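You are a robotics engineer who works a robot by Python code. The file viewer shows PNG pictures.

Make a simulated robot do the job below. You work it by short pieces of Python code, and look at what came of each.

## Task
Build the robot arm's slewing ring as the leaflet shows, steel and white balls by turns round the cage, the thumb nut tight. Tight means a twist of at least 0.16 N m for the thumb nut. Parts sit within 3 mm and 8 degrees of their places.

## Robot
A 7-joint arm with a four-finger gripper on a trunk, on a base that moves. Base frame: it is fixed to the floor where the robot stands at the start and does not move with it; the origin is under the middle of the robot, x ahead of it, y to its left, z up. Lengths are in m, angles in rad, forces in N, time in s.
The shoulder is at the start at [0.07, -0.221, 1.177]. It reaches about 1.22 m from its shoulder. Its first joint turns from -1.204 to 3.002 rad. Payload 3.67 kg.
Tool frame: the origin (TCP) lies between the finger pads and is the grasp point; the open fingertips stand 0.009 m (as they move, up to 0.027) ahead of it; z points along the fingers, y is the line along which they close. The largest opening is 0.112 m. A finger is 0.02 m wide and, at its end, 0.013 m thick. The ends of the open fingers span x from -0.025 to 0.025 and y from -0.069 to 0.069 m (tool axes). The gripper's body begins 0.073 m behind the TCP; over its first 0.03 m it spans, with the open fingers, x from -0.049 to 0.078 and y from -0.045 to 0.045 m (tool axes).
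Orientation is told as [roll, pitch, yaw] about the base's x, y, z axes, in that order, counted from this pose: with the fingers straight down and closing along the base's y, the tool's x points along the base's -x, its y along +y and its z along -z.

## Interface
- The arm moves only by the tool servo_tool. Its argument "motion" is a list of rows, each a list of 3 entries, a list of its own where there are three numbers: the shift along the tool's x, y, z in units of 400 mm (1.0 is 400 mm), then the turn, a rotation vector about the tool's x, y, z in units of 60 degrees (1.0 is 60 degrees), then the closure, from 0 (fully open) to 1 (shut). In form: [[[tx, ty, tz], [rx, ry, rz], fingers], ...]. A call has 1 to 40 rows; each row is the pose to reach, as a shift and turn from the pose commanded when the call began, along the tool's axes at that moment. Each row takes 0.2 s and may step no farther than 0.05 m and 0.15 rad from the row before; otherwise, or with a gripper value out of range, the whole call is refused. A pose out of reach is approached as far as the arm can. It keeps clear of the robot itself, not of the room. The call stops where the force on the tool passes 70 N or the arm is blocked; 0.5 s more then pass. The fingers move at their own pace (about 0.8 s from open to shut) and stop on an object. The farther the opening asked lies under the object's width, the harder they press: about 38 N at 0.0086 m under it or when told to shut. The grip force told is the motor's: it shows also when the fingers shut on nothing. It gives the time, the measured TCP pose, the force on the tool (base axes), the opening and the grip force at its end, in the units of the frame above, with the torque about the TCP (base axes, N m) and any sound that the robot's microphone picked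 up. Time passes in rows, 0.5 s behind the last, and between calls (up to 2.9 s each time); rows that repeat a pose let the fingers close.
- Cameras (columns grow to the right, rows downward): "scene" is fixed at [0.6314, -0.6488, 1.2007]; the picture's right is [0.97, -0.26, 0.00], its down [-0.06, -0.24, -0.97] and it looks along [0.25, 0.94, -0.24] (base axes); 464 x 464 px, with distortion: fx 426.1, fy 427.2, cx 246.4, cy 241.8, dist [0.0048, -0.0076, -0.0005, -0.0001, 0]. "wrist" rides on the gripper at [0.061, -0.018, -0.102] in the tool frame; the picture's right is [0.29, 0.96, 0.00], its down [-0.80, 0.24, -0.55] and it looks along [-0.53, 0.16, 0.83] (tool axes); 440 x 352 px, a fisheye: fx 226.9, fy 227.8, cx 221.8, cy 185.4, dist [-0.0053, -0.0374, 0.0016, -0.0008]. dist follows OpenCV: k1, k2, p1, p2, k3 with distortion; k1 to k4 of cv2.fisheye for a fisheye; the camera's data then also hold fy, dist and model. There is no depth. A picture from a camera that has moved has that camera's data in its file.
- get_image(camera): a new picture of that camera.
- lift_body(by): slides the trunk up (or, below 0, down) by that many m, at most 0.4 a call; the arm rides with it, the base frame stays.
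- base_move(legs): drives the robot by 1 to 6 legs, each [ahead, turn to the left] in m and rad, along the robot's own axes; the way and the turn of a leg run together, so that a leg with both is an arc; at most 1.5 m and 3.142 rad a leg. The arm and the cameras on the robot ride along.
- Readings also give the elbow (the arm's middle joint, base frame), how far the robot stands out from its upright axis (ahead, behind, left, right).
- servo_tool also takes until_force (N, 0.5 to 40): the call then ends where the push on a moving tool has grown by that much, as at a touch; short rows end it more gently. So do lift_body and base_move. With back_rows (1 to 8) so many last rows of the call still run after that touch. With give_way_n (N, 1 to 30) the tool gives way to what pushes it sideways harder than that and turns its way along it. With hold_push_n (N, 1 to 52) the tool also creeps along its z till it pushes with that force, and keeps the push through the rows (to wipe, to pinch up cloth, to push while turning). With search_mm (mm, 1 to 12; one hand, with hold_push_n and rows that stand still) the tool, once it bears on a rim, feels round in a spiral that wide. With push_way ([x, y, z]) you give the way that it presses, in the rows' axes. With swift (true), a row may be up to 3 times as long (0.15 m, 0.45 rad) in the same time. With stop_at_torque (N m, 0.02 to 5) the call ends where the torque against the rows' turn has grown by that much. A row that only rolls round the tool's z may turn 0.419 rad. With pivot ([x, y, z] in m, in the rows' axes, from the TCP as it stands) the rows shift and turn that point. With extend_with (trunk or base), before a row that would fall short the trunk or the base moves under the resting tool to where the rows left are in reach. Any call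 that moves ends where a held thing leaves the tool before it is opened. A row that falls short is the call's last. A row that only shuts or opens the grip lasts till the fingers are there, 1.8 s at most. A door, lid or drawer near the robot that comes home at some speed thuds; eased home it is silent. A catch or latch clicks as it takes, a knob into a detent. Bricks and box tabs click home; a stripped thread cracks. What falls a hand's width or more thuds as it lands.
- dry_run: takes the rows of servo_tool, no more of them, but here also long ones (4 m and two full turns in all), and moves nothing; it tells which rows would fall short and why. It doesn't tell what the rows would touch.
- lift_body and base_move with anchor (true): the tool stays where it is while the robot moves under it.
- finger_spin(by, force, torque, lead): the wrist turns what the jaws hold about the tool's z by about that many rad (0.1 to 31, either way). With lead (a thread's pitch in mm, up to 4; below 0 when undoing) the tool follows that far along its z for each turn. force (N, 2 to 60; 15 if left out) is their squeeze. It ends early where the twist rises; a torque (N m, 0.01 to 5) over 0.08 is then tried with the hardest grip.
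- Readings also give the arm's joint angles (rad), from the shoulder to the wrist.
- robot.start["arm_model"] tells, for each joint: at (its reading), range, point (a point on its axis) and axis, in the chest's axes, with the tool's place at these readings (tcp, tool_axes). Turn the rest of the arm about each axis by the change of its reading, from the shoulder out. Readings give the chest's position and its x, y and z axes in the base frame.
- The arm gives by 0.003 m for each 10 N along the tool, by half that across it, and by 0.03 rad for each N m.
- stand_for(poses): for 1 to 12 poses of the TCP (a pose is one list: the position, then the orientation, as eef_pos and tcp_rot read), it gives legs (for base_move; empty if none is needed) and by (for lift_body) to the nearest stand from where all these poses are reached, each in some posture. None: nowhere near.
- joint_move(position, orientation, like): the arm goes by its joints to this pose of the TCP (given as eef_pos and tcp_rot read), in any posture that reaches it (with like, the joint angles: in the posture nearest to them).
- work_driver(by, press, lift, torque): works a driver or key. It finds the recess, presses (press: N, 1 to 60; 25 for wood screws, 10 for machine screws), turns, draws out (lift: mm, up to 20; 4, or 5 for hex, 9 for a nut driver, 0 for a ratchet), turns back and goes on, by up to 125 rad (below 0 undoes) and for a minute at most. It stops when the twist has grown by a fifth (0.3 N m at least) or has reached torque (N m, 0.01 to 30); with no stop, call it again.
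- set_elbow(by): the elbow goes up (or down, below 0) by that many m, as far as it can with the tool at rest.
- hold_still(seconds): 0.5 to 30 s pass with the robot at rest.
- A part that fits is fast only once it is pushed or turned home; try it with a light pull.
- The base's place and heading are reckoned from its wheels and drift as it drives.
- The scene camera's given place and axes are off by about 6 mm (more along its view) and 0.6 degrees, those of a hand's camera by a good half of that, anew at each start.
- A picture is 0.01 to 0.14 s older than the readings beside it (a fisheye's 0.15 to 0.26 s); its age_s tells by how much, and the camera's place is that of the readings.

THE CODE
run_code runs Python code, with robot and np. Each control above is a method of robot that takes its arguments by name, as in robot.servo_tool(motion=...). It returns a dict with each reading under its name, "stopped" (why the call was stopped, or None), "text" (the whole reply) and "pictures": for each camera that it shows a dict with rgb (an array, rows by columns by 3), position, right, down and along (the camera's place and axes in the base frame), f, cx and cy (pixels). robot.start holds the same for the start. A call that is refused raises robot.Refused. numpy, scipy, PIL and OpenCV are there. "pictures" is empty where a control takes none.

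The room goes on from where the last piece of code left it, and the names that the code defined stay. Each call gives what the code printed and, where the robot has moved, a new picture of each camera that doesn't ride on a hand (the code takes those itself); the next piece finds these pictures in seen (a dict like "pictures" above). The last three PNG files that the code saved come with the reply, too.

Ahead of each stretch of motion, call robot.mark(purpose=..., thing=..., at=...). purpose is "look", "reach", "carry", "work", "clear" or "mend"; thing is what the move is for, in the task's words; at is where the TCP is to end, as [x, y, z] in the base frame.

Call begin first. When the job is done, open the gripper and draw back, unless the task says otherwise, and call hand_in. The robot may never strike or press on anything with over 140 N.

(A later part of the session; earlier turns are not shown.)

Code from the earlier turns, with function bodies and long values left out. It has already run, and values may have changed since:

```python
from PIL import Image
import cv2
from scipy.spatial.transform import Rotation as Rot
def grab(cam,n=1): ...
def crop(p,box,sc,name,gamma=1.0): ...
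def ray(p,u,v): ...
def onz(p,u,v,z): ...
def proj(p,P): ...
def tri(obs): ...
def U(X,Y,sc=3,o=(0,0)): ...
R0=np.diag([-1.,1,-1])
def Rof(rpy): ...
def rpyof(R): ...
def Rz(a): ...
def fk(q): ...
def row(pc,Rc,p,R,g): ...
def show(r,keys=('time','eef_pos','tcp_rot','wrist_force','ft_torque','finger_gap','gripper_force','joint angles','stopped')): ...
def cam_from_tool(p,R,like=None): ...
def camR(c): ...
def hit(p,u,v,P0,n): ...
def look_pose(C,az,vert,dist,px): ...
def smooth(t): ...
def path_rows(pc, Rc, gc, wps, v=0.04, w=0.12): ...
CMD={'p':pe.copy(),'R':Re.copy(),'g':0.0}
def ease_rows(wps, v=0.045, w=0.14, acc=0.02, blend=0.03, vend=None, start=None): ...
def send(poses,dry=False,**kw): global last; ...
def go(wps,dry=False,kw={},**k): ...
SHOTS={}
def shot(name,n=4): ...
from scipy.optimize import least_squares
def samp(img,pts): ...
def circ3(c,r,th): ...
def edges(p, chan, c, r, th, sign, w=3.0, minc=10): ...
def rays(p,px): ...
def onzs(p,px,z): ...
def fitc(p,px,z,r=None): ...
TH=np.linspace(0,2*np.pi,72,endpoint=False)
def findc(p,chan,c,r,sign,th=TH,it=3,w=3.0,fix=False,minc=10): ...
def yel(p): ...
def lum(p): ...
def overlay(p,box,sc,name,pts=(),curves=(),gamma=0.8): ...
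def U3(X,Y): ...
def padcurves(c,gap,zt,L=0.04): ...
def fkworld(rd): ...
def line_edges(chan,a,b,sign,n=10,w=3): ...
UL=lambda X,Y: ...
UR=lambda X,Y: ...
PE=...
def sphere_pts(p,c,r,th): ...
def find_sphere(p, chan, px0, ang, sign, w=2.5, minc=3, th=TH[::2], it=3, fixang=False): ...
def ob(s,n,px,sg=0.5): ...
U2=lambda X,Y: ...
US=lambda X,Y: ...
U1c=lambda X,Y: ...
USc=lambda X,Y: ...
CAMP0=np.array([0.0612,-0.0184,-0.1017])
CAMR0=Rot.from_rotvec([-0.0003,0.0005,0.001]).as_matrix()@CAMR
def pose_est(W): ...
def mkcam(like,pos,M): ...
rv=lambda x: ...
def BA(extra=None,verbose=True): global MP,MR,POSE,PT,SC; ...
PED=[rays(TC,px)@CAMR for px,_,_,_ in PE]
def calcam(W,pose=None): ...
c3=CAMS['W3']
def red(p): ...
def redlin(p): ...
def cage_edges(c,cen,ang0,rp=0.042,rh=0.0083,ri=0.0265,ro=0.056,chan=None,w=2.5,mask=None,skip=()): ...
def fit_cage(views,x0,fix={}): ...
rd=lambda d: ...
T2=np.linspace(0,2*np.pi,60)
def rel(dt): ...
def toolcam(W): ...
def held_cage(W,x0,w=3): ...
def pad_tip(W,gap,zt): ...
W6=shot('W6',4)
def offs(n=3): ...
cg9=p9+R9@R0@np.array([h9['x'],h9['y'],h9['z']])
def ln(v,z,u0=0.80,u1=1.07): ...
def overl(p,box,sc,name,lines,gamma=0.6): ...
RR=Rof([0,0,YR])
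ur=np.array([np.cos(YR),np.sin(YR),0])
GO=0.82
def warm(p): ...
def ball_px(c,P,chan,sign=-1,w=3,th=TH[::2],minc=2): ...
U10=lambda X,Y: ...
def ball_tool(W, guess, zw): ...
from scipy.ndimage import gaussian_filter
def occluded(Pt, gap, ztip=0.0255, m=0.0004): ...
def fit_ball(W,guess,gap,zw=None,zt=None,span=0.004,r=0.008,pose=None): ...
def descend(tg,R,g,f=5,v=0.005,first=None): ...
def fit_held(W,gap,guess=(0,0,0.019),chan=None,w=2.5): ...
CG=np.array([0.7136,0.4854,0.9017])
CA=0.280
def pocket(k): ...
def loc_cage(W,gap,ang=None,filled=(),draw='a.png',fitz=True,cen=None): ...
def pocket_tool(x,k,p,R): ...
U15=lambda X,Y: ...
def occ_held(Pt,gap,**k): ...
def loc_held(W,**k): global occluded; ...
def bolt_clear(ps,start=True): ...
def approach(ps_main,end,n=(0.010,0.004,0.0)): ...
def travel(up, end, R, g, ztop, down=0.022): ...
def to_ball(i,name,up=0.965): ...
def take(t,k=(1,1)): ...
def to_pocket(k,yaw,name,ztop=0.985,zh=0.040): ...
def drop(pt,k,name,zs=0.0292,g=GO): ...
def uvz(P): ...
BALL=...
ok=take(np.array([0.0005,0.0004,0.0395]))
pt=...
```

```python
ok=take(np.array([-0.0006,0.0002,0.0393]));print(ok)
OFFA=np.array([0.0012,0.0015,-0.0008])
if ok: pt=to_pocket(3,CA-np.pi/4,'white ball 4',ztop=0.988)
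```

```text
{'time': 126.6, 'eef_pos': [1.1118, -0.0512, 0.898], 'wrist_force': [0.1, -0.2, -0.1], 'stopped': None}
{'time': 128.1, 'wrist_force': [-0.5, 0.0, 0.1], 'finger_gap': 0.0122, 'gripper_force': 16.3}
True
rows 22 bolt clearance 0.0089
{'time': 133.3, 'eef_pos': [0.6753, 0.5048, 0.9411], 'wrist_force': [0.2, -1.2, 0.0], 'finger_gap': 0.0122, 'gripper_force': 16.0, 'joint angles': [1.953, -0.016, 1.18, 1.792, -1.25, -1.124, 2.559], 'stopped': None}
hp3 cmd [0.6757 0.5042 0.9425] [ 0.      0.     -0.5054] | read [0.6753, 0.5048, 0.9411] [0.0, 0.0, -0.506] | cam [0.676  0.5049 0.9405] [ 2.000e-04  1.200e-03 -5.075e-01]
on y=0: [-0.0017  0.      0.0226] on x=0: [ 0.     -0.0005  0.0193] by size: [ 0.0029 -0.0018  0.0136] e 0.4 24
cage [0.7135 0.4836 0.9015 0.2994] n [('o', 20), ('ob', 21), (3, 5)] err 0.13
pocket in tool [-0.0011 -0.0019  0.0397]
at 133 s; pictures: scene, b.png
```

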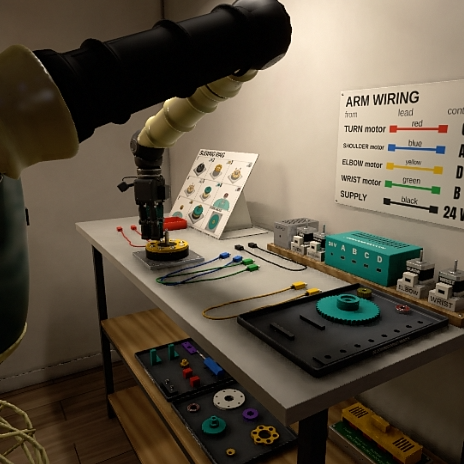

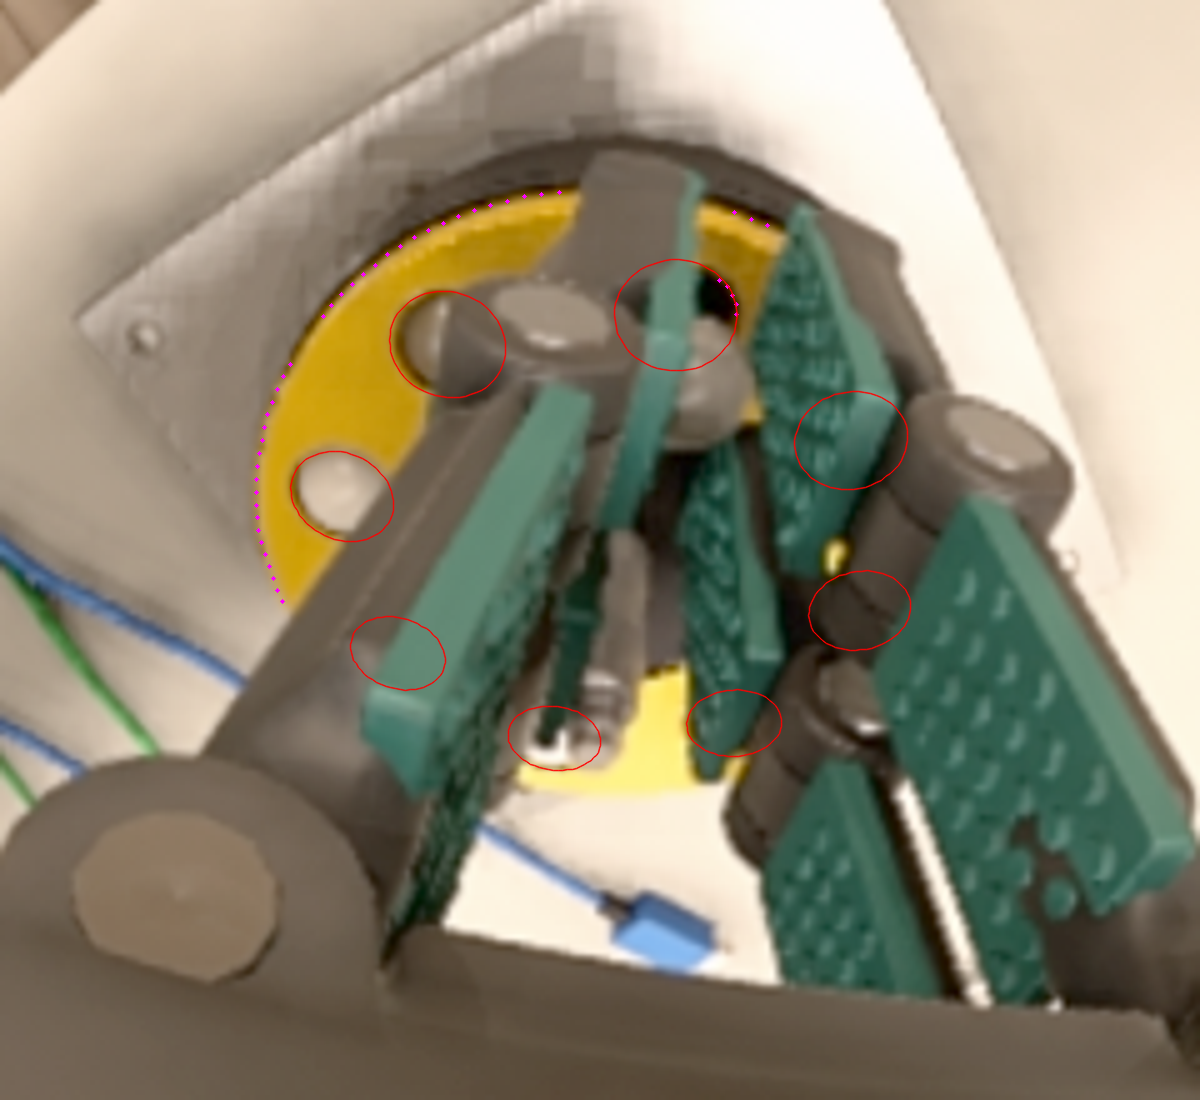

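```python
ok=drop(np.array([-0.0010,-0.0011,0.0397]),3,'white ball 4',zs=0.0302)
def teal(p): f=p['f32'];return np.sqrt(f[...,1]/255)*255
c6=calcam(W6);ch7=calcam(SHOTS['hb7']);ch6=calcam(SHOTS['hb6'])
crop(W6,(165,215,265,280),12,'a.png',0.8)
crop(SHOTS['hb7'],(350,70,440,170),12,'b.png',0.8)
```

```text
{'time': 134.3, 'eef_pos': [0.6763, 0.5032, 0.932], 'wrist_force': [0.0, -0.7, -1.1], 'stopped': None}
dp3 cmd [0.6757 0.5029 0.9332] [ 0.      0.     -0.5054] | read [0.6763, 0.5032, 0.932] [0.0, 0.0, -0.506] | cam [0.6758 0.5039 0.932 ] [-5.00e-04  1.20e-03 -5.08e-01]
cage [0.7135 0.484  0.9016 0.303 ] n [('o', 18), ('ob', 21), (3, 2)] err 0.15
pocket in tool [ 0.0004 -0.0004  0.031 ]
{'time': 134.9, 'wrist_force': [0.7, 0.2, 0.7], 'finger_gap': 0.02}
[]
rp3 cmd [0.6757 0.5029 0.9332] [ 0.      0.     -0.5054] | read [0.6765, 0.5033, 0.9318] [-0.002, 0.0, -0.506] | cam [0.676  0.504  0.9318] [-0.0007  0.0014 -0.508 ]
ball after [ 0.0005 -0.0001  0.034 ]
at 135 s; pictures: scene, c.png, a.png, b.png
```

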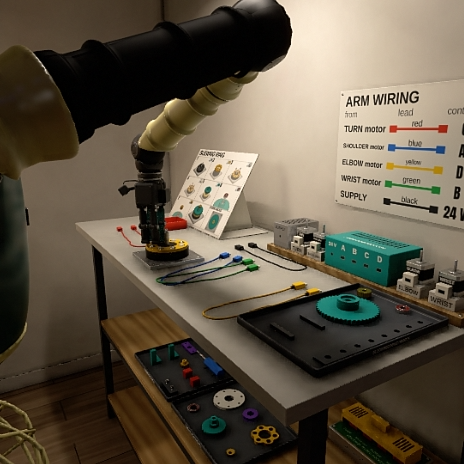

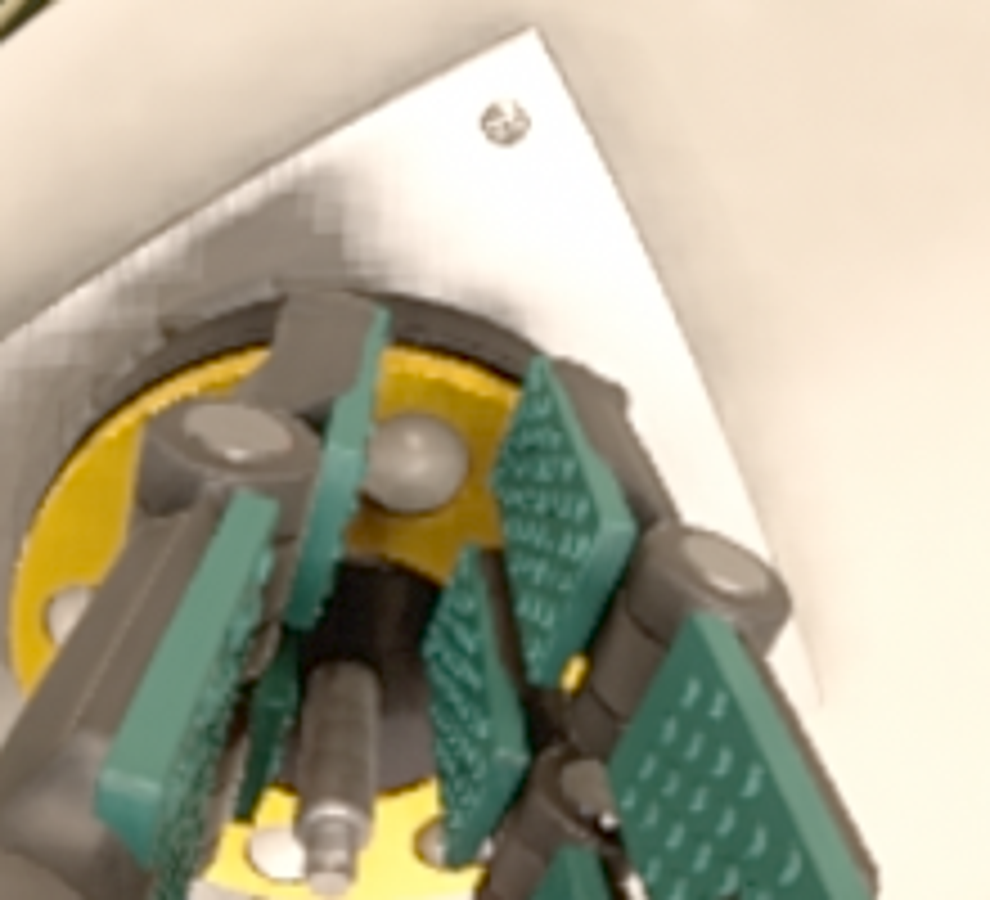

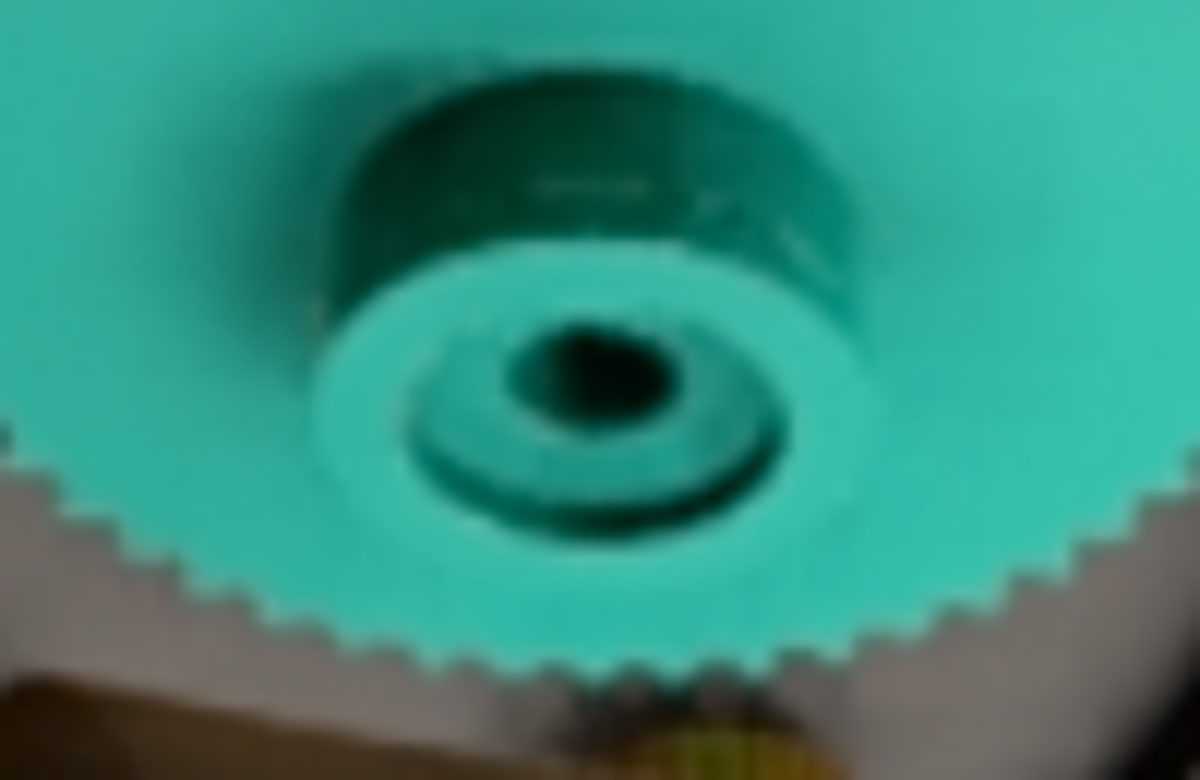

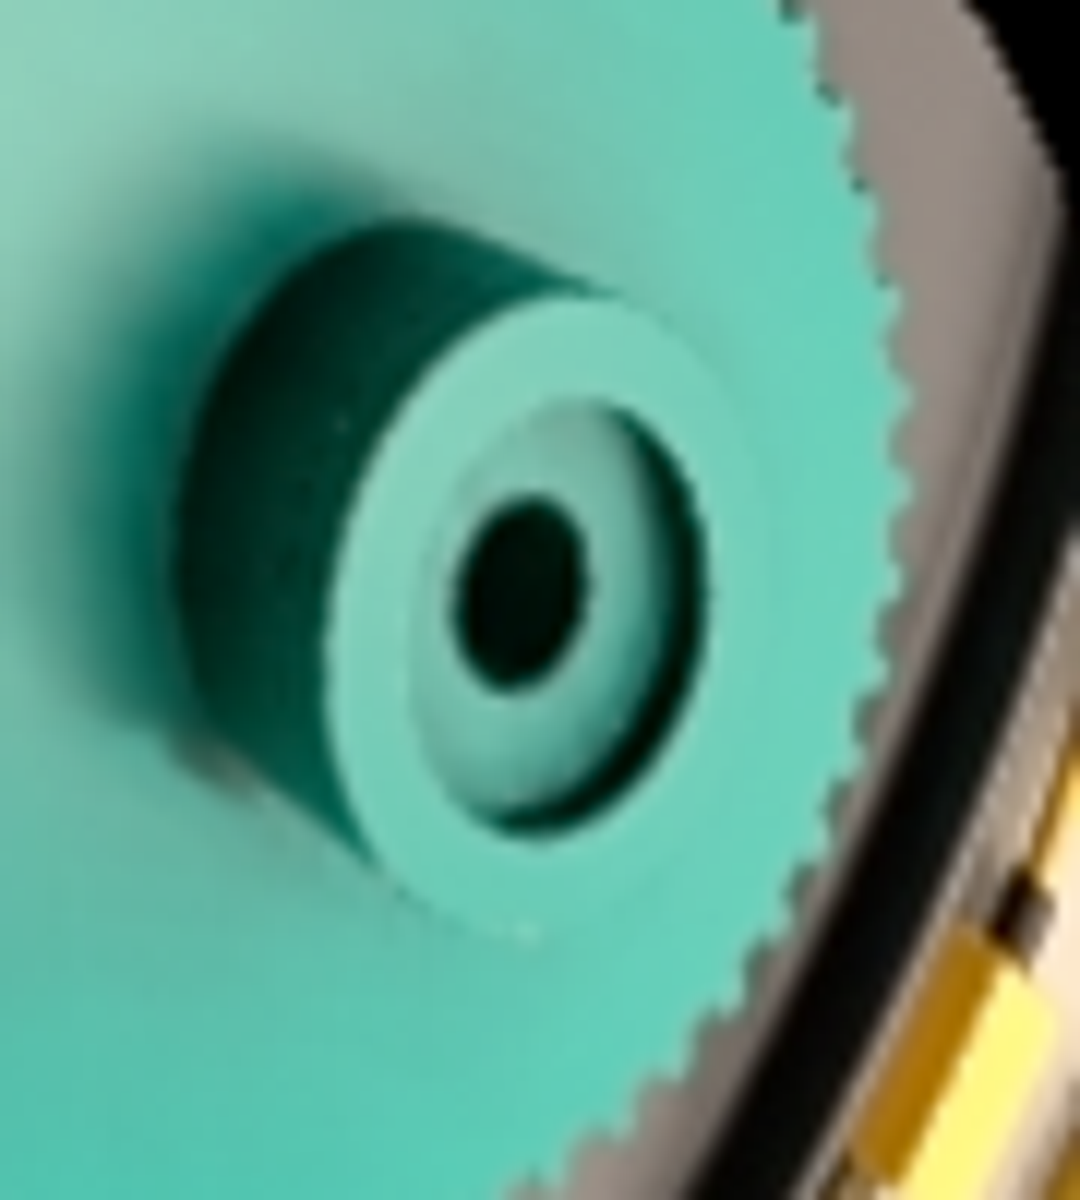

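```python
Ua=lambda X,Y:U(X,Y,12,(165,215));Ub=lambda X,Y:U(X,Y,12,(350,70))
bore=tri([(c6,*Ua(593,377)),(ch7,*Ub(521,593)),(c3,*U3(654,910))]);print('bore',bore)
G0=bore[0]
def fit_multi(items,c0):
    # items: name -> list of (cam, pixels); common axis, own z and r for each circle
    names=list(items)
    def res(x):
        r=[]
        for i,n in enumerate(names):
            for c,px in items[n][2]:
                Q=onzs(c,px,x[2+2*i]);r.append((np.linalg.norm(Q[:,:2]-x[:2],axis=1)-x[3+2*i])*1000)
        return np.concatenate(r)
    so=least_squares(res,np.concatenate([c0[:2]]+[[items[n][0],items[n][1]] for n in names]),loss='soft_l1',f_scale=0.3,x_scale=0.001)
    print('axis',so.x[:2].round(4),{n:so.x[2+2*i:4+2*i].round(4).tolist() for i,n in enumerate(names)},np.median(np.abs(so.fun)).round(2));return so.x
A_=lambda L:np.array([Ua(*q) for q in L]);B_=lambda L:np.array([Ub(*q) for q in L])
it={'hubtop':(0.893,0.021,[(c6,A_([(312,410),(340,330),(440,262),(590,238),(740,270),(840,335),(885,410)])),(ch7,B_([(590,295),(480,322),(385,430),(335,570),(325,700),(365,855),(525,938)]))]),
    'hubfoot':(0.875,0.021,[(c6,A_([(335,230),(390,135),(490,85),(590,68),(720,90),(820,160)])),(ch7,B_([(410,220),(310,260),(220,370),(175,520),(190,680)]))]),
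    'recess':(0.893,0.014,[(c6,A_([(405,420),(450,495),(600,545),(740,500),(790,425)])),(ch7,B_([(590,398),(670,450),(710,590),(670,740),(540,840),(470,812),(410,650)]))]),
    'bore':(0.889,0.0065,[(c6,A_([(505,378),(593,322),(683,380),(597,433)])),(ch7,B_([(530,495),(590,585),(512,692),(452,600)]))]),
    'recessfloor':(0.889,0.014,[(c6,A_([(460,465),(600,505),(720,470)])),(ch7,B_([(672,590),(630,735),(530,810)]))]),
    'teeth':(0.875,0.06,[(c6,A_([(75,515),(205,595),(350,650),(510,680),(680,685),(830,660),(985,610),(1115,535)])),(ch7,B_([(850,125),(895,300),(912,480),(888,660),(838,830),(790,915)]))])}
xg=fit_multi(it,G0)
GC=np.array([xg[0],xg[1],xg[2]])
overlay(SC,(310,280,430,345),11,'a.png',curves=[proj(SC,circ3([xg[0],xg[1],z],r_,T2)) for z,r_ in[(xg[2],xg[3]),(xg[4],xg[5]),(xg[12],xg[13]),(xg[12]-0.008,xg[13])]],gamma=0.5)
nut=tri([(ch7,*U(1077,748,5,(150,60))),(c3,*U3(696,1090)),(SC,*U(815,96,6,(228,275)))]);print('nut',nut)
print('nut r',findc(ch7,red(ch7),nut[0],0.014,-1,th=np.linspace(-0.6,2.8,30))[:3])
```

```text
bore (array([1.01295602, 0.03161735, 0.88555052]), [0.0005895518960559637, 0.001921458446646695, 0.0013424321959482378])
axis [1.0124 0.0323] {'hubtop': [0.8924, 0.022], 'hubfoot': [0.8739, 0.0214], 'recess': [0.8911, 0.0141], 'bore': [0.886, 0.0068], 'recessfloor': [0.8815, 0.0203], 'teeth': [0.8747, 0.0577]} 0.83
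nut (array([1.08355787, 0.09061961, 0.87724892]), [0.0012263642555138251, 0.0010311216400999848, 0.00036914300640474067])
nut r (array([1.08407499, 0.09366908, 0.87724892]), np.float64(0.014687597762971178), np.float64(0.18514029029368698))
at 135 s; pictures: a.png
```

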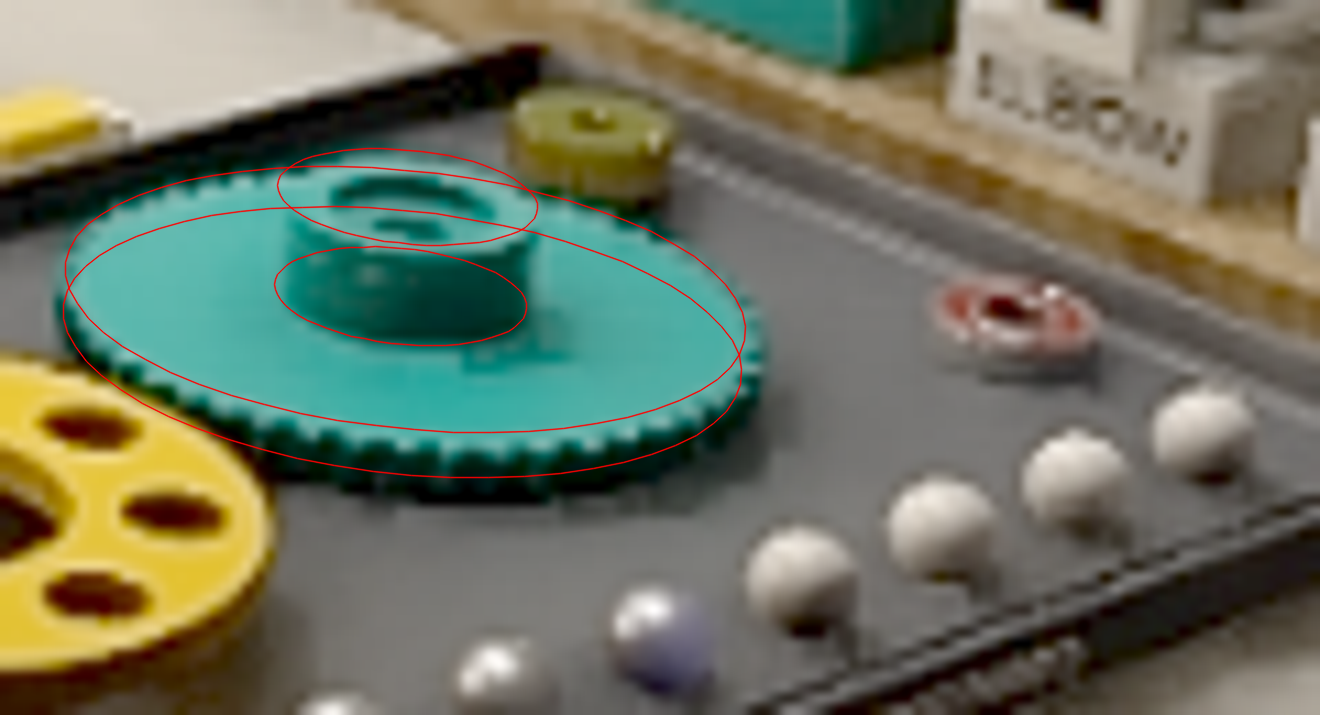

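```python
GC=np.array([1.0132,0.0320,0.891])
GG=0.48
end=GC+[0,0,0.034]-np.array([0.0012,0.0003,-0.001])
a=CMD['p'].copy();a[2]=0.99;b=end.copy();b[2]=0.97
ps=ease_rows([(a,CMD['R'],GO),(b,RR,GG),(end,RR,GG)],v=0.046,acc=0.013,blend=0.024,vend=0.003)
print(len(ps),bolt_clear(ps));assert bolt_clear(ps)>0.006
robot.mark(purpose='reach',thing='gear',at=[1.0132,0.032,0.903])
r=send(ps);show(r)
WG=shot('hg',8);cG=calcam(WG);pG,RG=pose_est(WG)
def fit_hub(W,guess,ztop=None):
    # hub of the gear in the upright tool frame; guess = centre of its top face
    c=toolcam(W);ch=teal(W);C=np.array(guess,float)
    cb,rb,e,pb=findc(c,ch,C-[0,0,0.0045],0.0066,1,th=TH[::2],w=5,minc=4)
    C[:2]=cb[:2]
    return cb,rb,e,pb
gt=R0@RG.T@(GC-pG);print(gt)
cb,rb,e,pb=fit_hub(WG,gt);print(cb,rb,e)
cu=toolcam(WG);top=np.array([cb[0],cb[1],gt[2]])
overlay(cu,(150,70,310,230),8,'a.png',pts=[pb],curves=[proj(cu,circ3(top-[0,0,h],r_,T2)) for h,r_ in[(0,0.0218),(0,0.0143),(0.018,0.0218)]],gamma=0.7)
crop(WG,(60,0,380,280),4,'b.png',0.7)
```

```text
20 0.00682716648719629
{'time': 139.6, 'eef_pos': [1.0131, 0.0321, 0.9251], 'tcp_rot': [0.002, 0.003, 0.299], 'wrist_force': [0.0, 0.4, -0.2], 'ft_torque': [0.01, 0.01, 0.0], 'finger_gap': 0.0581, 'gripper_force': 0.1, 'joint angles': [1.976, 0.988, 0.99, 1.953, -1.445, -1.272, 0.977], 'stopped': None}
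hg cmd [1.012  0.0317 0.926 ] [0.     0.     0.2977] | read [1.0131, 0.0321, 0.9251] [0.002, 0.003, 0.299] | cam [1.0133 0.0324 0.9262] [0.0029 0.0033 0.2969]
[-7.66649663e-05 -5.22838754e-04 -3.48582469e-02]
[ 0.00113904  0.00057509 -0.03935825] 0.006276620604221446 0.12218132451852648
at 140 s; pictures: scene, a.png, b.png
```

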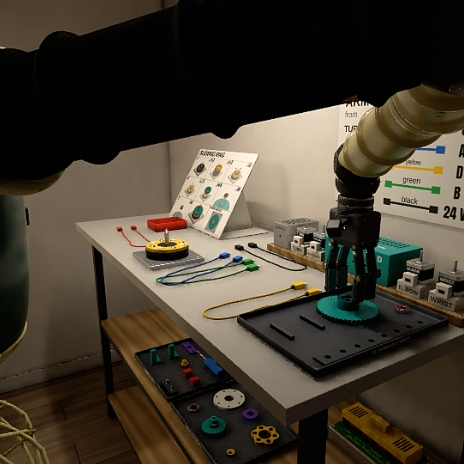

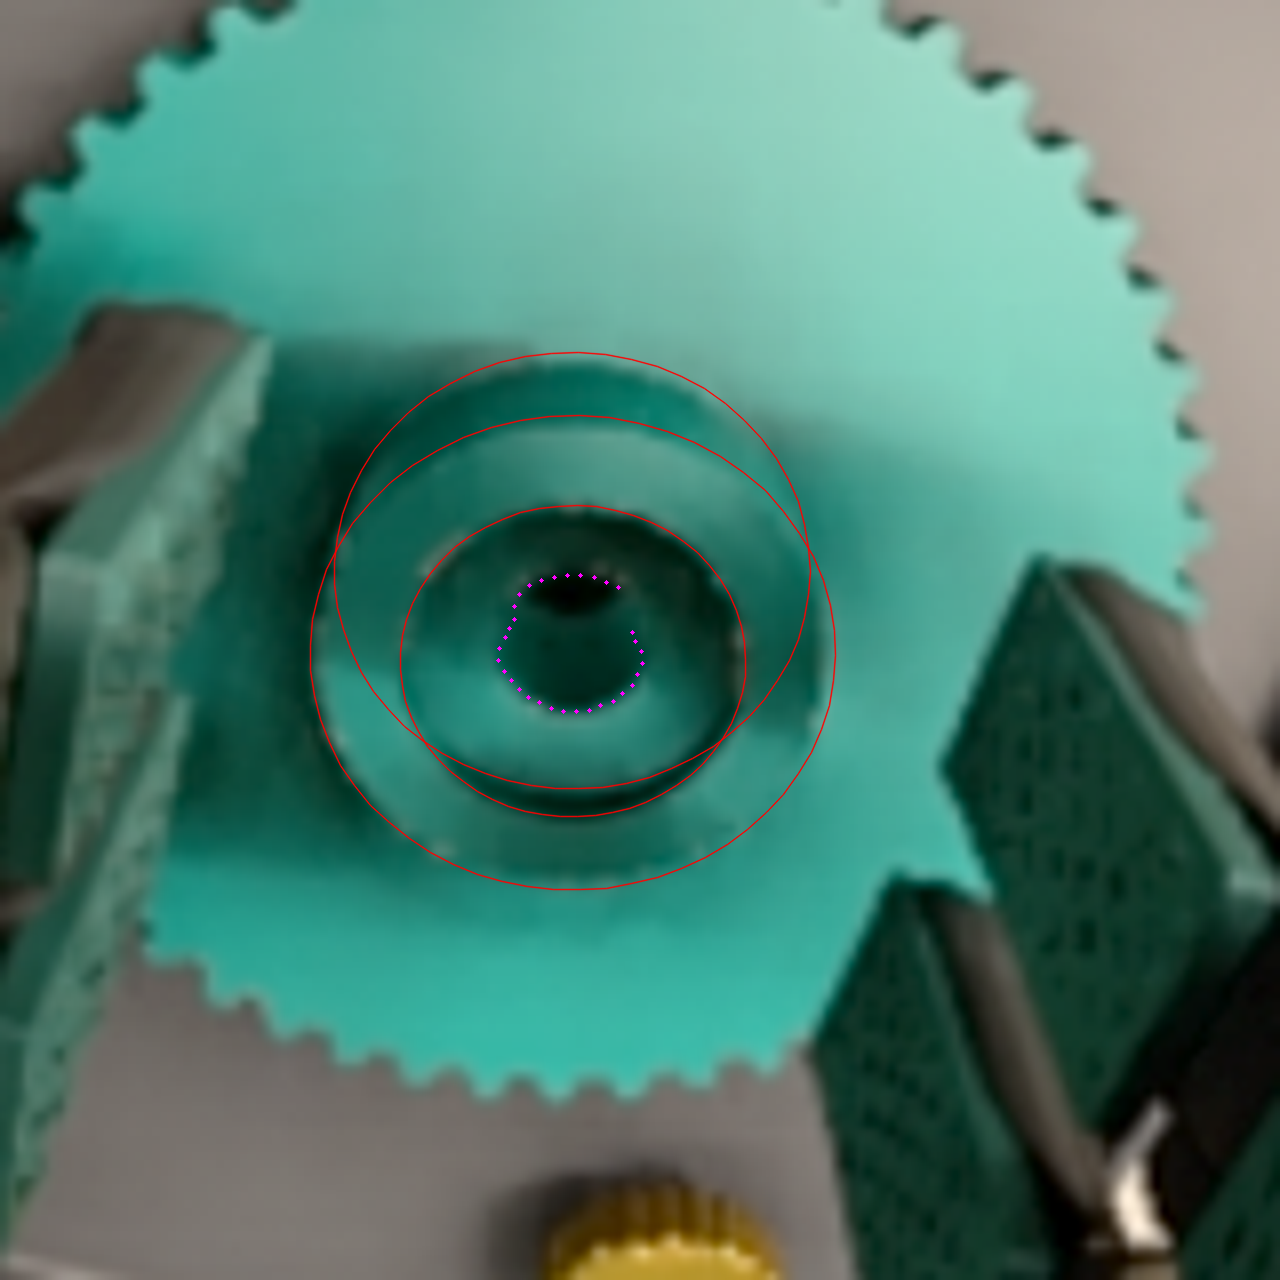

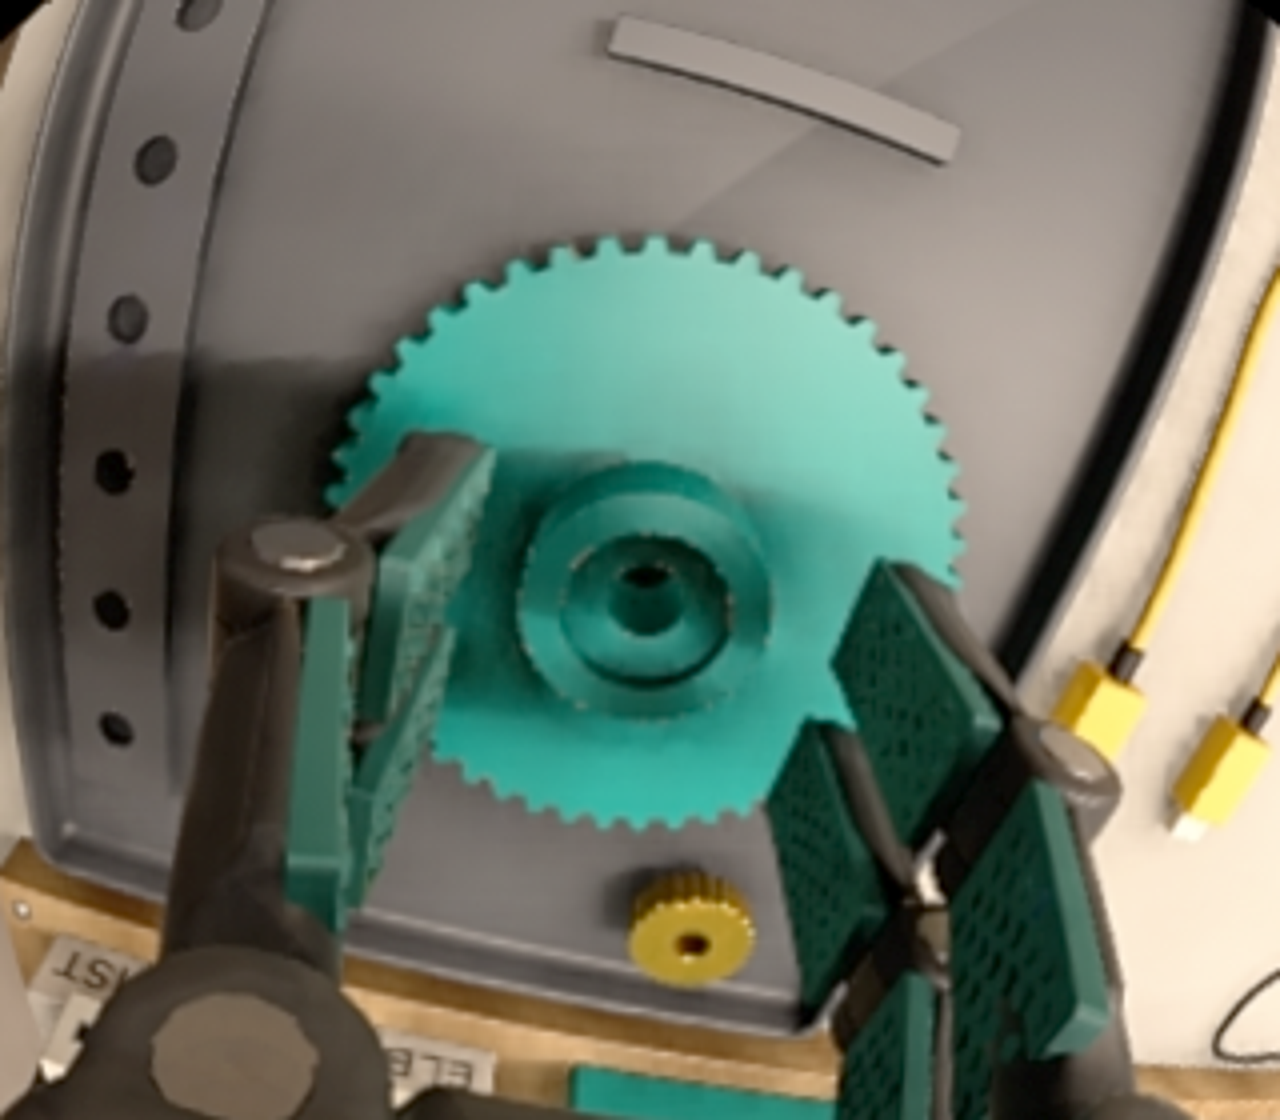

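```python
r=descend(rel([-0.0009,0.0005,0.0225]),RR,GG,f=6,v=0.007,first=rel([-0.0009,0.0005,0.006]));show(r)
GGH=0.715
r=send([(CMD['p'],RR,GGH)]);show(r)
WG2=shot('gg',8);cu=toolcam(WG2);p_,R_=pose_est(WG2)
gt=R0@R_.T@(GC-p_);gt[:2]=0
cb,rb,e,pb=fit_hub(WG2,gt);print(gt,cb,rb,e);top=np.array([0,0,gt[2]])
overlay(cu,(150,80,310,240),8,'a.png',pts=[pb],curves=[proj(cu,circ3(top-[0,0,h],r_,T2)) for h,r_ in[(0,0.021),(0,0.0143),(0.018,0.021),(0.018,0.06)]],gamma=0.6)
```

```text
{'time': 141.2, 'eef_pos': [1.0145, 0.0329, 0.902], 'tcp_rot': [0.004, 0.003, 0.299], 'wrist_force': [-0.1, -0.1, 0.1], 'ft_torque': [0.0, -0.01, 0.03], 'finger_gap': 0.0581, 'gripper_force': 0.1, 'joint angles': [1.953, 0.977, 0.969, 1.946, -1.466, -1.236, 0.981], 'stopped': None}
{'time': 142.4, 'eef_pos': [1.0141, 0.0333, 0.902], 'tcp_rot': [0.001, 0.0, 0.299], 'wrist_force': [-0.2, -0.9, -0.4], 'ft_torque': [0.01, 0.02, 0.01], 'finger_gap': 0.0412, 'gripper_force': 30.9, 'joint angles': [1.95, 0.981, 0.979, 1.95, -1.473, -1.244, 0.986], 'stopped': None}
gg cmd [1.0127 0.0324 0.9035] [0.     0.     0.2977] | read [1.0141, 0.0333, 0.902] [0.001, 0.0, 0.299] | cam [1.0148 0.0328 0.9028] [ 0.0015 -0.0004  0.2969]
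[ 0.          0.         -0.01155851] [-0.00089942  0.00025148 -0.01605851] 0.006147058026823209 0.25610990284488655
at 142 s; pictures: scene, a.png
```

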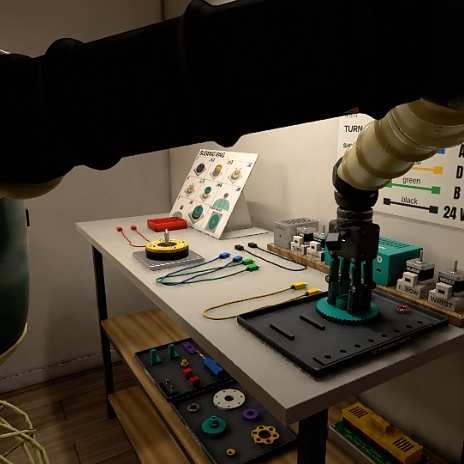

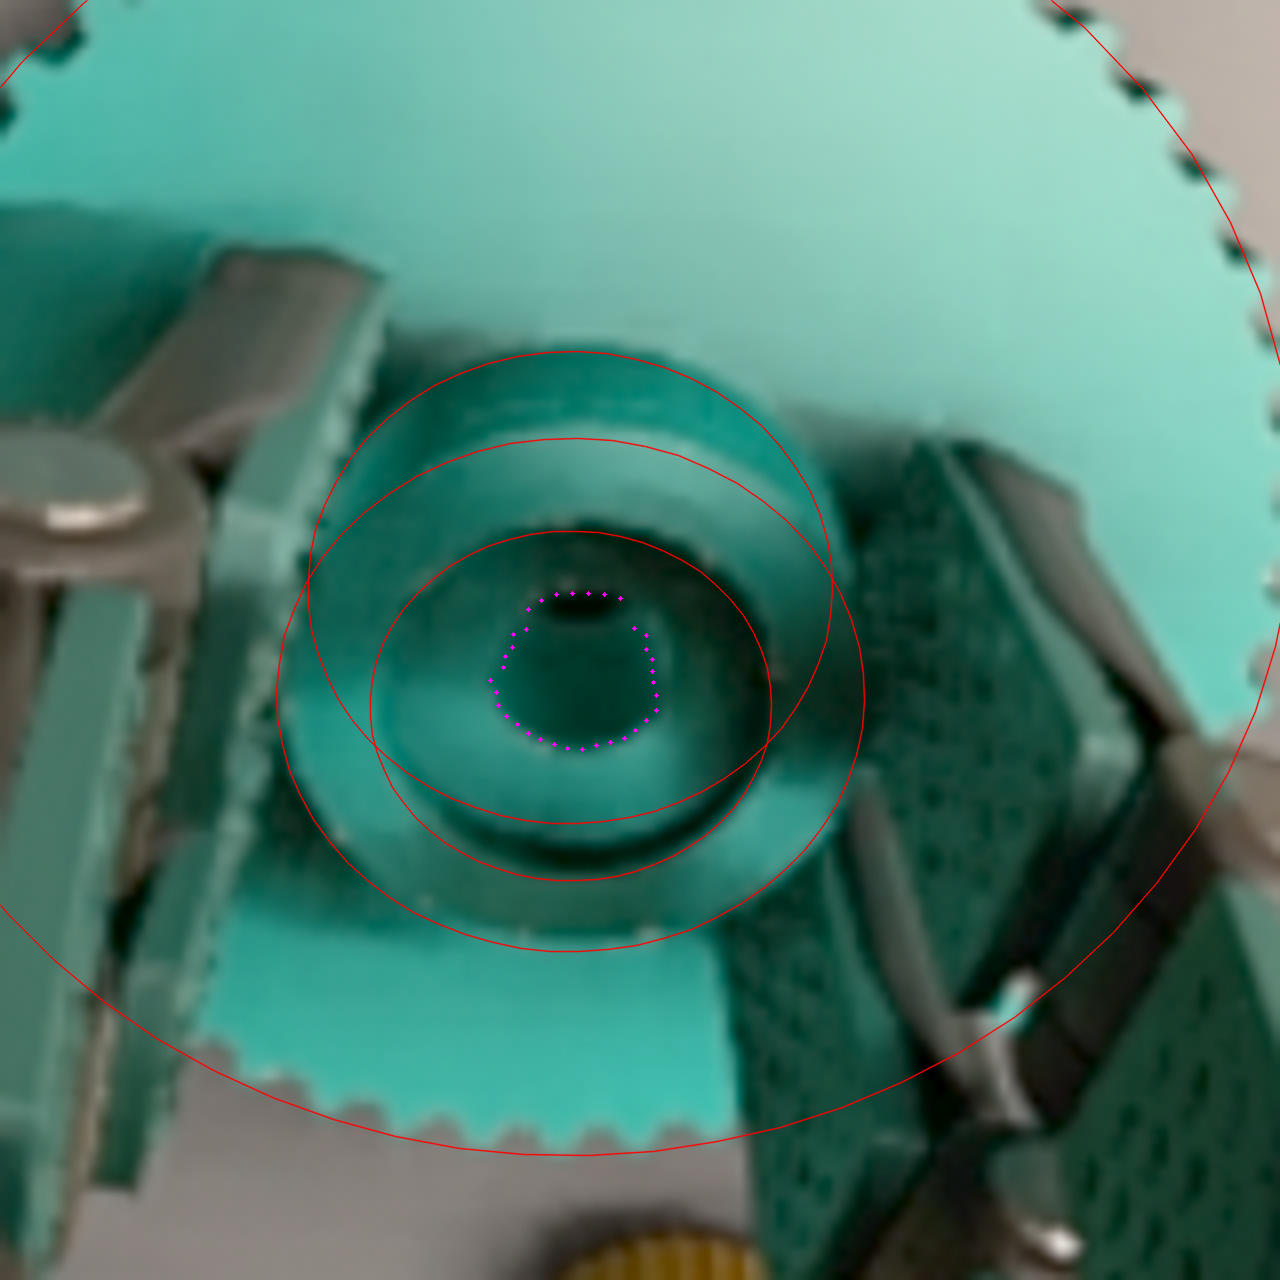

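```python
def grads(W,s=0.7):
    f=W['f32']
    return np.stack([gaussian_filter(f[...,k],s,order=(0,1)) for k in range(3)],-1),np.stack([gaussian_filter(f[...,k],s,order=(1,0)) for k in range(3)],-1)
def hough(c,G,P,r,span=0.003,th=TH[::2],pw=0.5):
    gx,gy=G;P=np.array(P,float)
    a0=proj(c,circ3(P,r,th));m0=proj(c,P)[0];n=a0-m0;n/=np.linalg.norm(n,axis=1)[:,None]
    sc=np.linalg.norm(proj(c,P+[0.001,0,0])[0]-m0)*1000;best=np.zeros(2)
    for sp_,st in((span*sc,0.5),(0.6,0.1)):
        g=np.arange(-sp_,sp_+1e-9,st);D=np.stack(np.meshgrid(g,g,indexing='ij'),-1).reshape(-1,2)+best
        a=a0[None]+D[:,None];v=np.sqrt(sum((samp(gx[...,k],a)*n[:,0]+samp(gy[...,k],a)*n[:,1])**2 for k in range(3)))
        s=(v**pw).mean(1);best=D[s.argmax()]
    return m0+best,s.max(),a0+best
SCR={f's{i}':CG*[1,1,0]+[0,0,0.8722]+Rz(0.28)@np.array([sx*0.0628,sy*0.0628,0]) for i,(sx,sy) in enumerate([(-1,-1),(-1,1),(1,-1),(1,1)])}
vis={'W7':['s1','s2'],'W9':['s1','s3'],'W15':['s0','s1','s2'],'W17':['s0','s1'],'hp6':['s0','s1'],'rp6':['s0','s1'],'hp0':['s1','s2'],'rp0':['s1','s2'],'hp2':['s0','s1','s2'],'rp2':['s0','s1','s2','s3'],
     'hp5':['s0','s2'],'rp5':['s0','s2'],'hp1':['s1','s2'],'rp1':['s1','s2','s3'],'hp7':['s0','s3'],'rp7':['s0','s3','s2'],'hp3':['s0','s1'],'rp3':['s0','s1']}
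tips=['W7','W9','W15','W17','hp0','rp0','hp2','rp2','hp7','rp7']
tiles=[];DET=[]
for s,L in vis.items():
    W=SHOTS[s];c=calcam(W);G=grads(W)
    for n in L+(['tip'] if s in tips else []):
        P=SCR[n] if n!='tip' else np.array([0.7135,0.4850,0.943])
        m=proj(c,P)[0]
        if not(8<m[0]<432 and 8<m[1]<340): continue
        q,sc,a=hough(c,G,P,0.0033 if n!='tip' else 0.0032,span=0.0025)
        x0,y0=int(round(q[0]))-16,int(round(q[1]))-16
        im=cv2.copyMakeBorder(W['rgb'],20,20,20,20,cv2.BORDER_CONSTANT)[y0+20:y0+52,x0+20:x0+52]
        im=cv2.resize((255*(im/255.)**1.5).astype(np.uint8),(160,160),interpolation=cv2.INTER_CUBIC)
        for x,y in (a[::3]-[x0,y0]+0.5)*5-0.5: cv2.circle(im,(int(round(x)),int(round(y))),1,(255,0,0),-1)
        cv2.putText(im,f'{len(DET)} {s} {n}',(2,12),0,0.45,(0,0,255),1);tiles.append(im);DET.append((s,n,q))
while len(tiles)%8: tiles.append(np.zeros((160,160,3),np.uint8))
Image.fromarray(np.vstack([np.hstack(tiles[i:i+8]) for i in range(0,len(tiles),8)])).save('a.png')
```

```text
at 142 s; pictures: a.png
```

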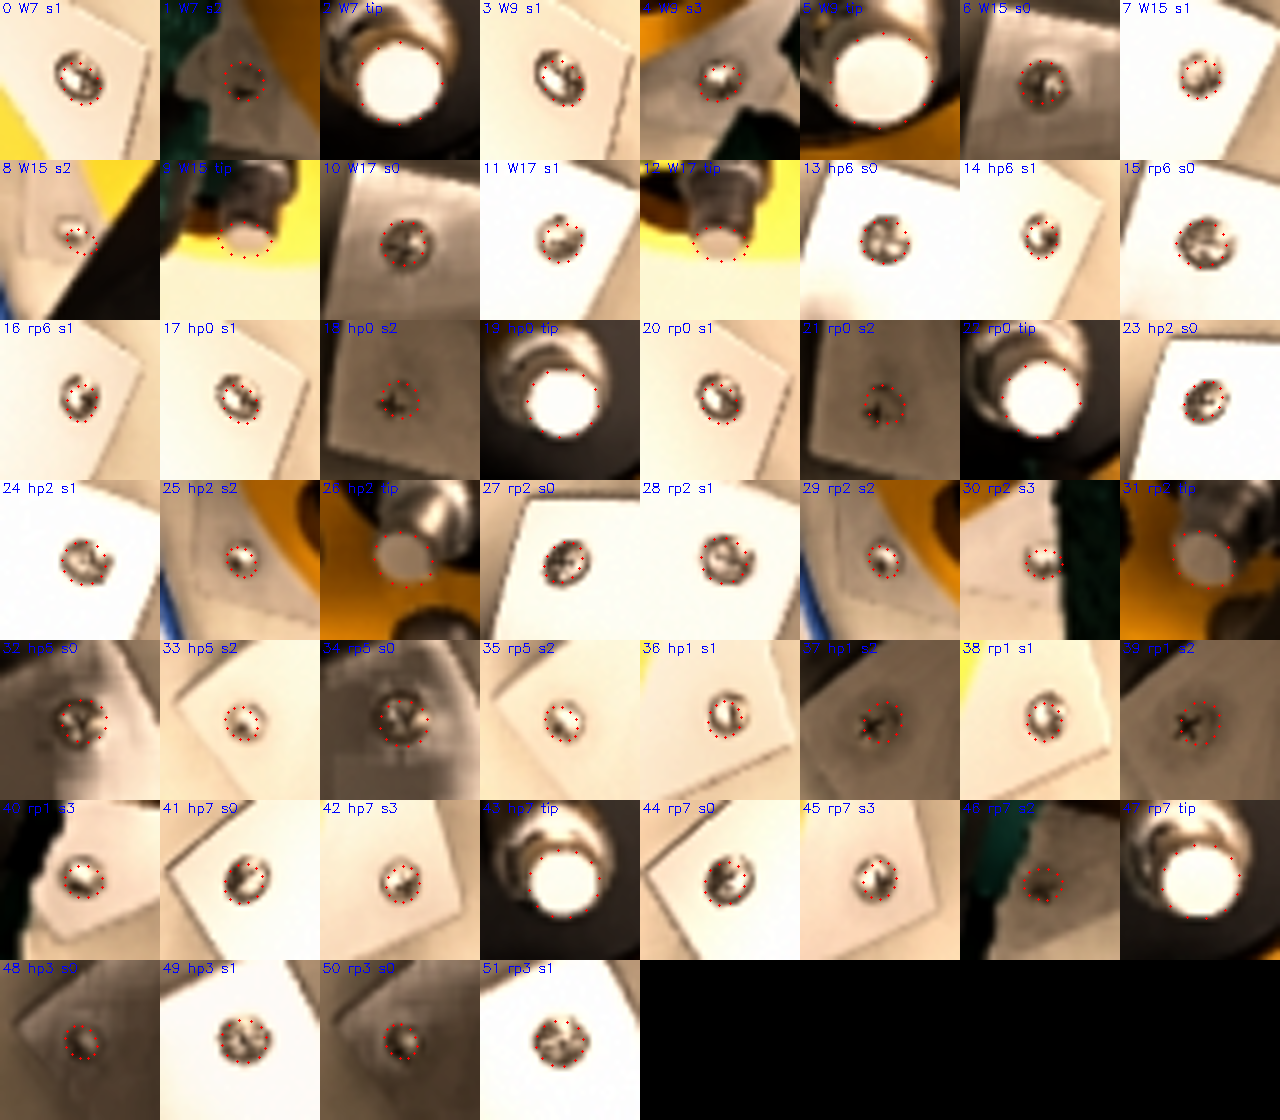

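```python
bad={1,8,18,21,37,39,46,9,12}
D2=[d for i,d in enumerate(DET) if i not in bad]
sh=sorted({d[0] for d in D2});P0={s:pose_est(SHOTS[s]) for s in sh}
SG={'s0':(-1,-1),'s1':(-1,1),'s2':(1,-1),'s3':(1,1)}
MP1,MR1=MP.copy(),MR.copy()
# cage edges in those shots
CE={}
for s in ['W9','hp6','hp0','hp2','hp1','hp7']:
    c=calcam(SHOTS[s]);f=SHOTS[s]['f32'];chl=np.sqrt(f[...,0]/255)*255
    if s=='W9': x=np.array([*cg9,0.28])
    else: x,_,_=loc_held(SHOTS[s],filled=[],draw=None)
    emp={'W9':range(8),'hp6':[2,3,5],'hp0':[2,3,5,7],'hp2':[5,7],'hp1':[3,7],'hp7':[3]}[s];E=[]
    for k in emp:
        hc_=x[:3]+0.042*np.array([np.cos(x[3]+k*np.pi/4),np.sin(x[3]+k*np.pi/4),0])
        cc_,r_,e,px=findc(c,chl,hc_,0.0083,1,th=TH[::2],w=2)
        if e<0.15 and abs(r_-0.0083)<0.0004: E.append((k,proj(c,cc_)[0]))
    CE[s]=E
print({s:[k for k,_ in E] for s,E in CE.items()})
def un(x):
    mp=MP1+x[:3];mr=rv(x[3:6])@MR1;po={s:(P0[s][0]+x[17+6*i:20+6*i],rv(x[20+6*i:23+6*i])@P0[s][1]) for i,s in enumerate(sh)}
    ax,ay,half,ang,zs,ztip,cx,cy,cz,ca=x[6:16]
    pt={n:np.array([ax,ay,zs])+Rz(ang)@np.array([sx*half,sy*half,0]) for n,(sx,sy) in SG.items()};pt['tip']=np.array([ax,ay,ztip])
    for k in range(8): pt[k]=np.array([cx,cy,cz])+0.042*np.array([np.cos(ca+k*np.pi/4),np.sin(ca+k*np.pi/4),0])
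    return mp,mr,po,pt
def res(x):
    mp,mr,po,pt=un(x);r=[];cams={s:mkcam(SHOTS[s],p+R@mp,R@mr) for s,(p,R) in po.items()}
    for s,n,q in D2: r.append((proj(cams[s],pt[n])[0]-q)/(0.35))
    for s,E in CE.items():
        for k,q in E: r.append((proj(cams[s],pt[k])[0]-q)/0.3)
    r+=[(mp-CAMP0)/0.002,Rot.from_matrix(mr@CAMR0.T).as_rotvec()/0.004,[x[16]/0.0012]]
    for i in range(len(sh)): r+=[x[17+6*i:20+6*i]/0.0007,x[20+6*i:23+6*i]/0.0012]
    for (px,sy,kind,xx),d0 in zip(PE,PED):
        d=d0@mr.T;Q=mp+d*((sy*0.0559-mp[1])/d[:,1])[:,None]
        r.append([(Q[:,2].mean()-0.0085-x[16])/0.0005 if kind=='tip' else (Q[:,0].mean()-xx)/0.0004])
    return np.concatenate(r)
x0_=np.zeros(17+6*len(sh));x0_[6:16]=[0.7135,0.485,0.0628,0.28,0.872,0.943,0.7133,0.4845,0.901,0.28]
so=least_squares(res,x0_,loss='soft_l1',f_scale=1.5,x_scale=0.001);sd=np.sqrt(np.diag(np.linalg.inv(so.jac.T@so.jac)))
print(so.cost,len(so.fun));print('mount change',so.x[:6].round(4),sd[:6].round(4));print(so.x[6:17].round(4),sd[6:17].round(4))
for i,s in enumerate(sh): print(s,so.x[17+6*i:23+6*i].round(4))
mpN,mrN,poN,ptN=un(so.x);print(mpN-CAMP0,Rot.from_matrix(mrN@CAMR0.T).as_rotvec())
```

```text
cage [0.7139 0.4852 0.9007 0.2741] n [('o', 46), ('ob', 29), (1, 7), (2, 36), (3, 36), (4, 36), (5, 32), (6, 5)] err 0.33
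cage [0.7127 0.4833 0.9012 0.2796] n [('o', 103), (0, 5), (1, 16), (2, 36), (3, 36), (4, 36), (5, 36), (6, 36), (7, 34)] err 0.16
cage [0.714  0.4847 0.9001 0.2802] n [('o', 69), ('ob', 23), (0, 20), (2, 4), (3, 26), (4, 36), (5, 34), (6, 36), (7, 36)] err 0.29
cage [0.7124 0.4845 0.9009 0.2816] n [('o', 104), (0, 36), (1, 4), (2, 18), (3, 36), (4, 36), (5, 36), (6, 36), (7, 32)] err 0.28
cage [0.7134 0.483  0.9009 0.2815] n [('o', 112), (0, 13), (1, 36), (2, 36), (3, 36), (4, 36), (5, 36), (6, 36), (7, 4)] err 0.26
{'W9': [0, 1, 2, 3, 4, 5, 6, 7], 'hp6': [2, 3, 5], 'hp0': [2, 3, 5, 7], 'hp2': [5, 7], 'hp1': [3, 7], 'hp7': [3]}
62.91760000202468 249
mount change [ 0.0001 -0.0001 -0.0003  0.0002  0.0021 -0.0018] [0.0003 0.0003 0.0011 0.0012 0.0016 0.0025]
[ 7.129e-01  4.850e-01  6.270e-02  2.770e-01  8.732e-01  9.439e-01
  7.127e-01  4.841e-01  9.016e-01  2.819e-01 -4.000e-04] [0.0003 0.0002 0.0002 0.0027 0.0012 0.0012 0.0003 0.0002 0.0011 0.0028
 0.0011]
W15 [-0.0001  0.0001 -0.0005 -0.0002 -0.0001  0.0008]
W17 [ 0.0006  0.0005 -0.0006  0.     -0.0001  0.0001]
W7 [-0.001  -0.0006  0.0003 -0.0002  0.0003  0.0005]
W9 [-0.0001 -0.001  -0.0004  0.0001 -0.0002  0.0005]
hp0 [ 0.0003  0.0009  0.0002 -0.0001  0.      0.0001]
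hp1 [ 0.0003 -0.0001  0.0005 -0.0001  0.0002  0.    ]
hp2 [-0.0006 -0.0004  0.0008  0.0004 -0.0001 -0.0015]
hp3 [ 0.0001  0.0007  0.0001  0.0001 -0.      0.0004]
hp5 [ 0.0009 -0.0001 -0.0002 -0.     -0.0001  0.0002]
hp6 [-0.0004 -0.0006  0.0001 -0.0001 -0.      0.0018]
hp7 [-0.0003  0.0011 -0.0002  0.0004  0.0001 -0.0012]
rp0 [-0.0004 -0.0002  0.0002 -0.0002  0.0002  0.0003]
rp1 [-0.0001 -0.0016  0.0005 -0.0002  0.0002 -0.0001]
rp2 [-0.0001  0.0003  0.0004  0.0007 -0.0004 -0.0016]
rp3 [ 0.0006  0.0007  0.0002  0.     -0.0001  0.0006]
rp5 [ 0.0006 -0.0014  0.0004 -0.0001 -0.0003  0.0005]
rp6 [-0.0007  0.0003 -0.0022 -0.0002 -0.0002 -0.0001]
rp7 [ 0.0003  0.0005 -0.0006  0.0001 -0.0002 -0.0022]
[ 0.00056659 -0.00033792  0.0011294 ] [-0.00775366 -0.00395742 -0.00135459]
at 142 s; pictures: none, as the robot has not moved
```

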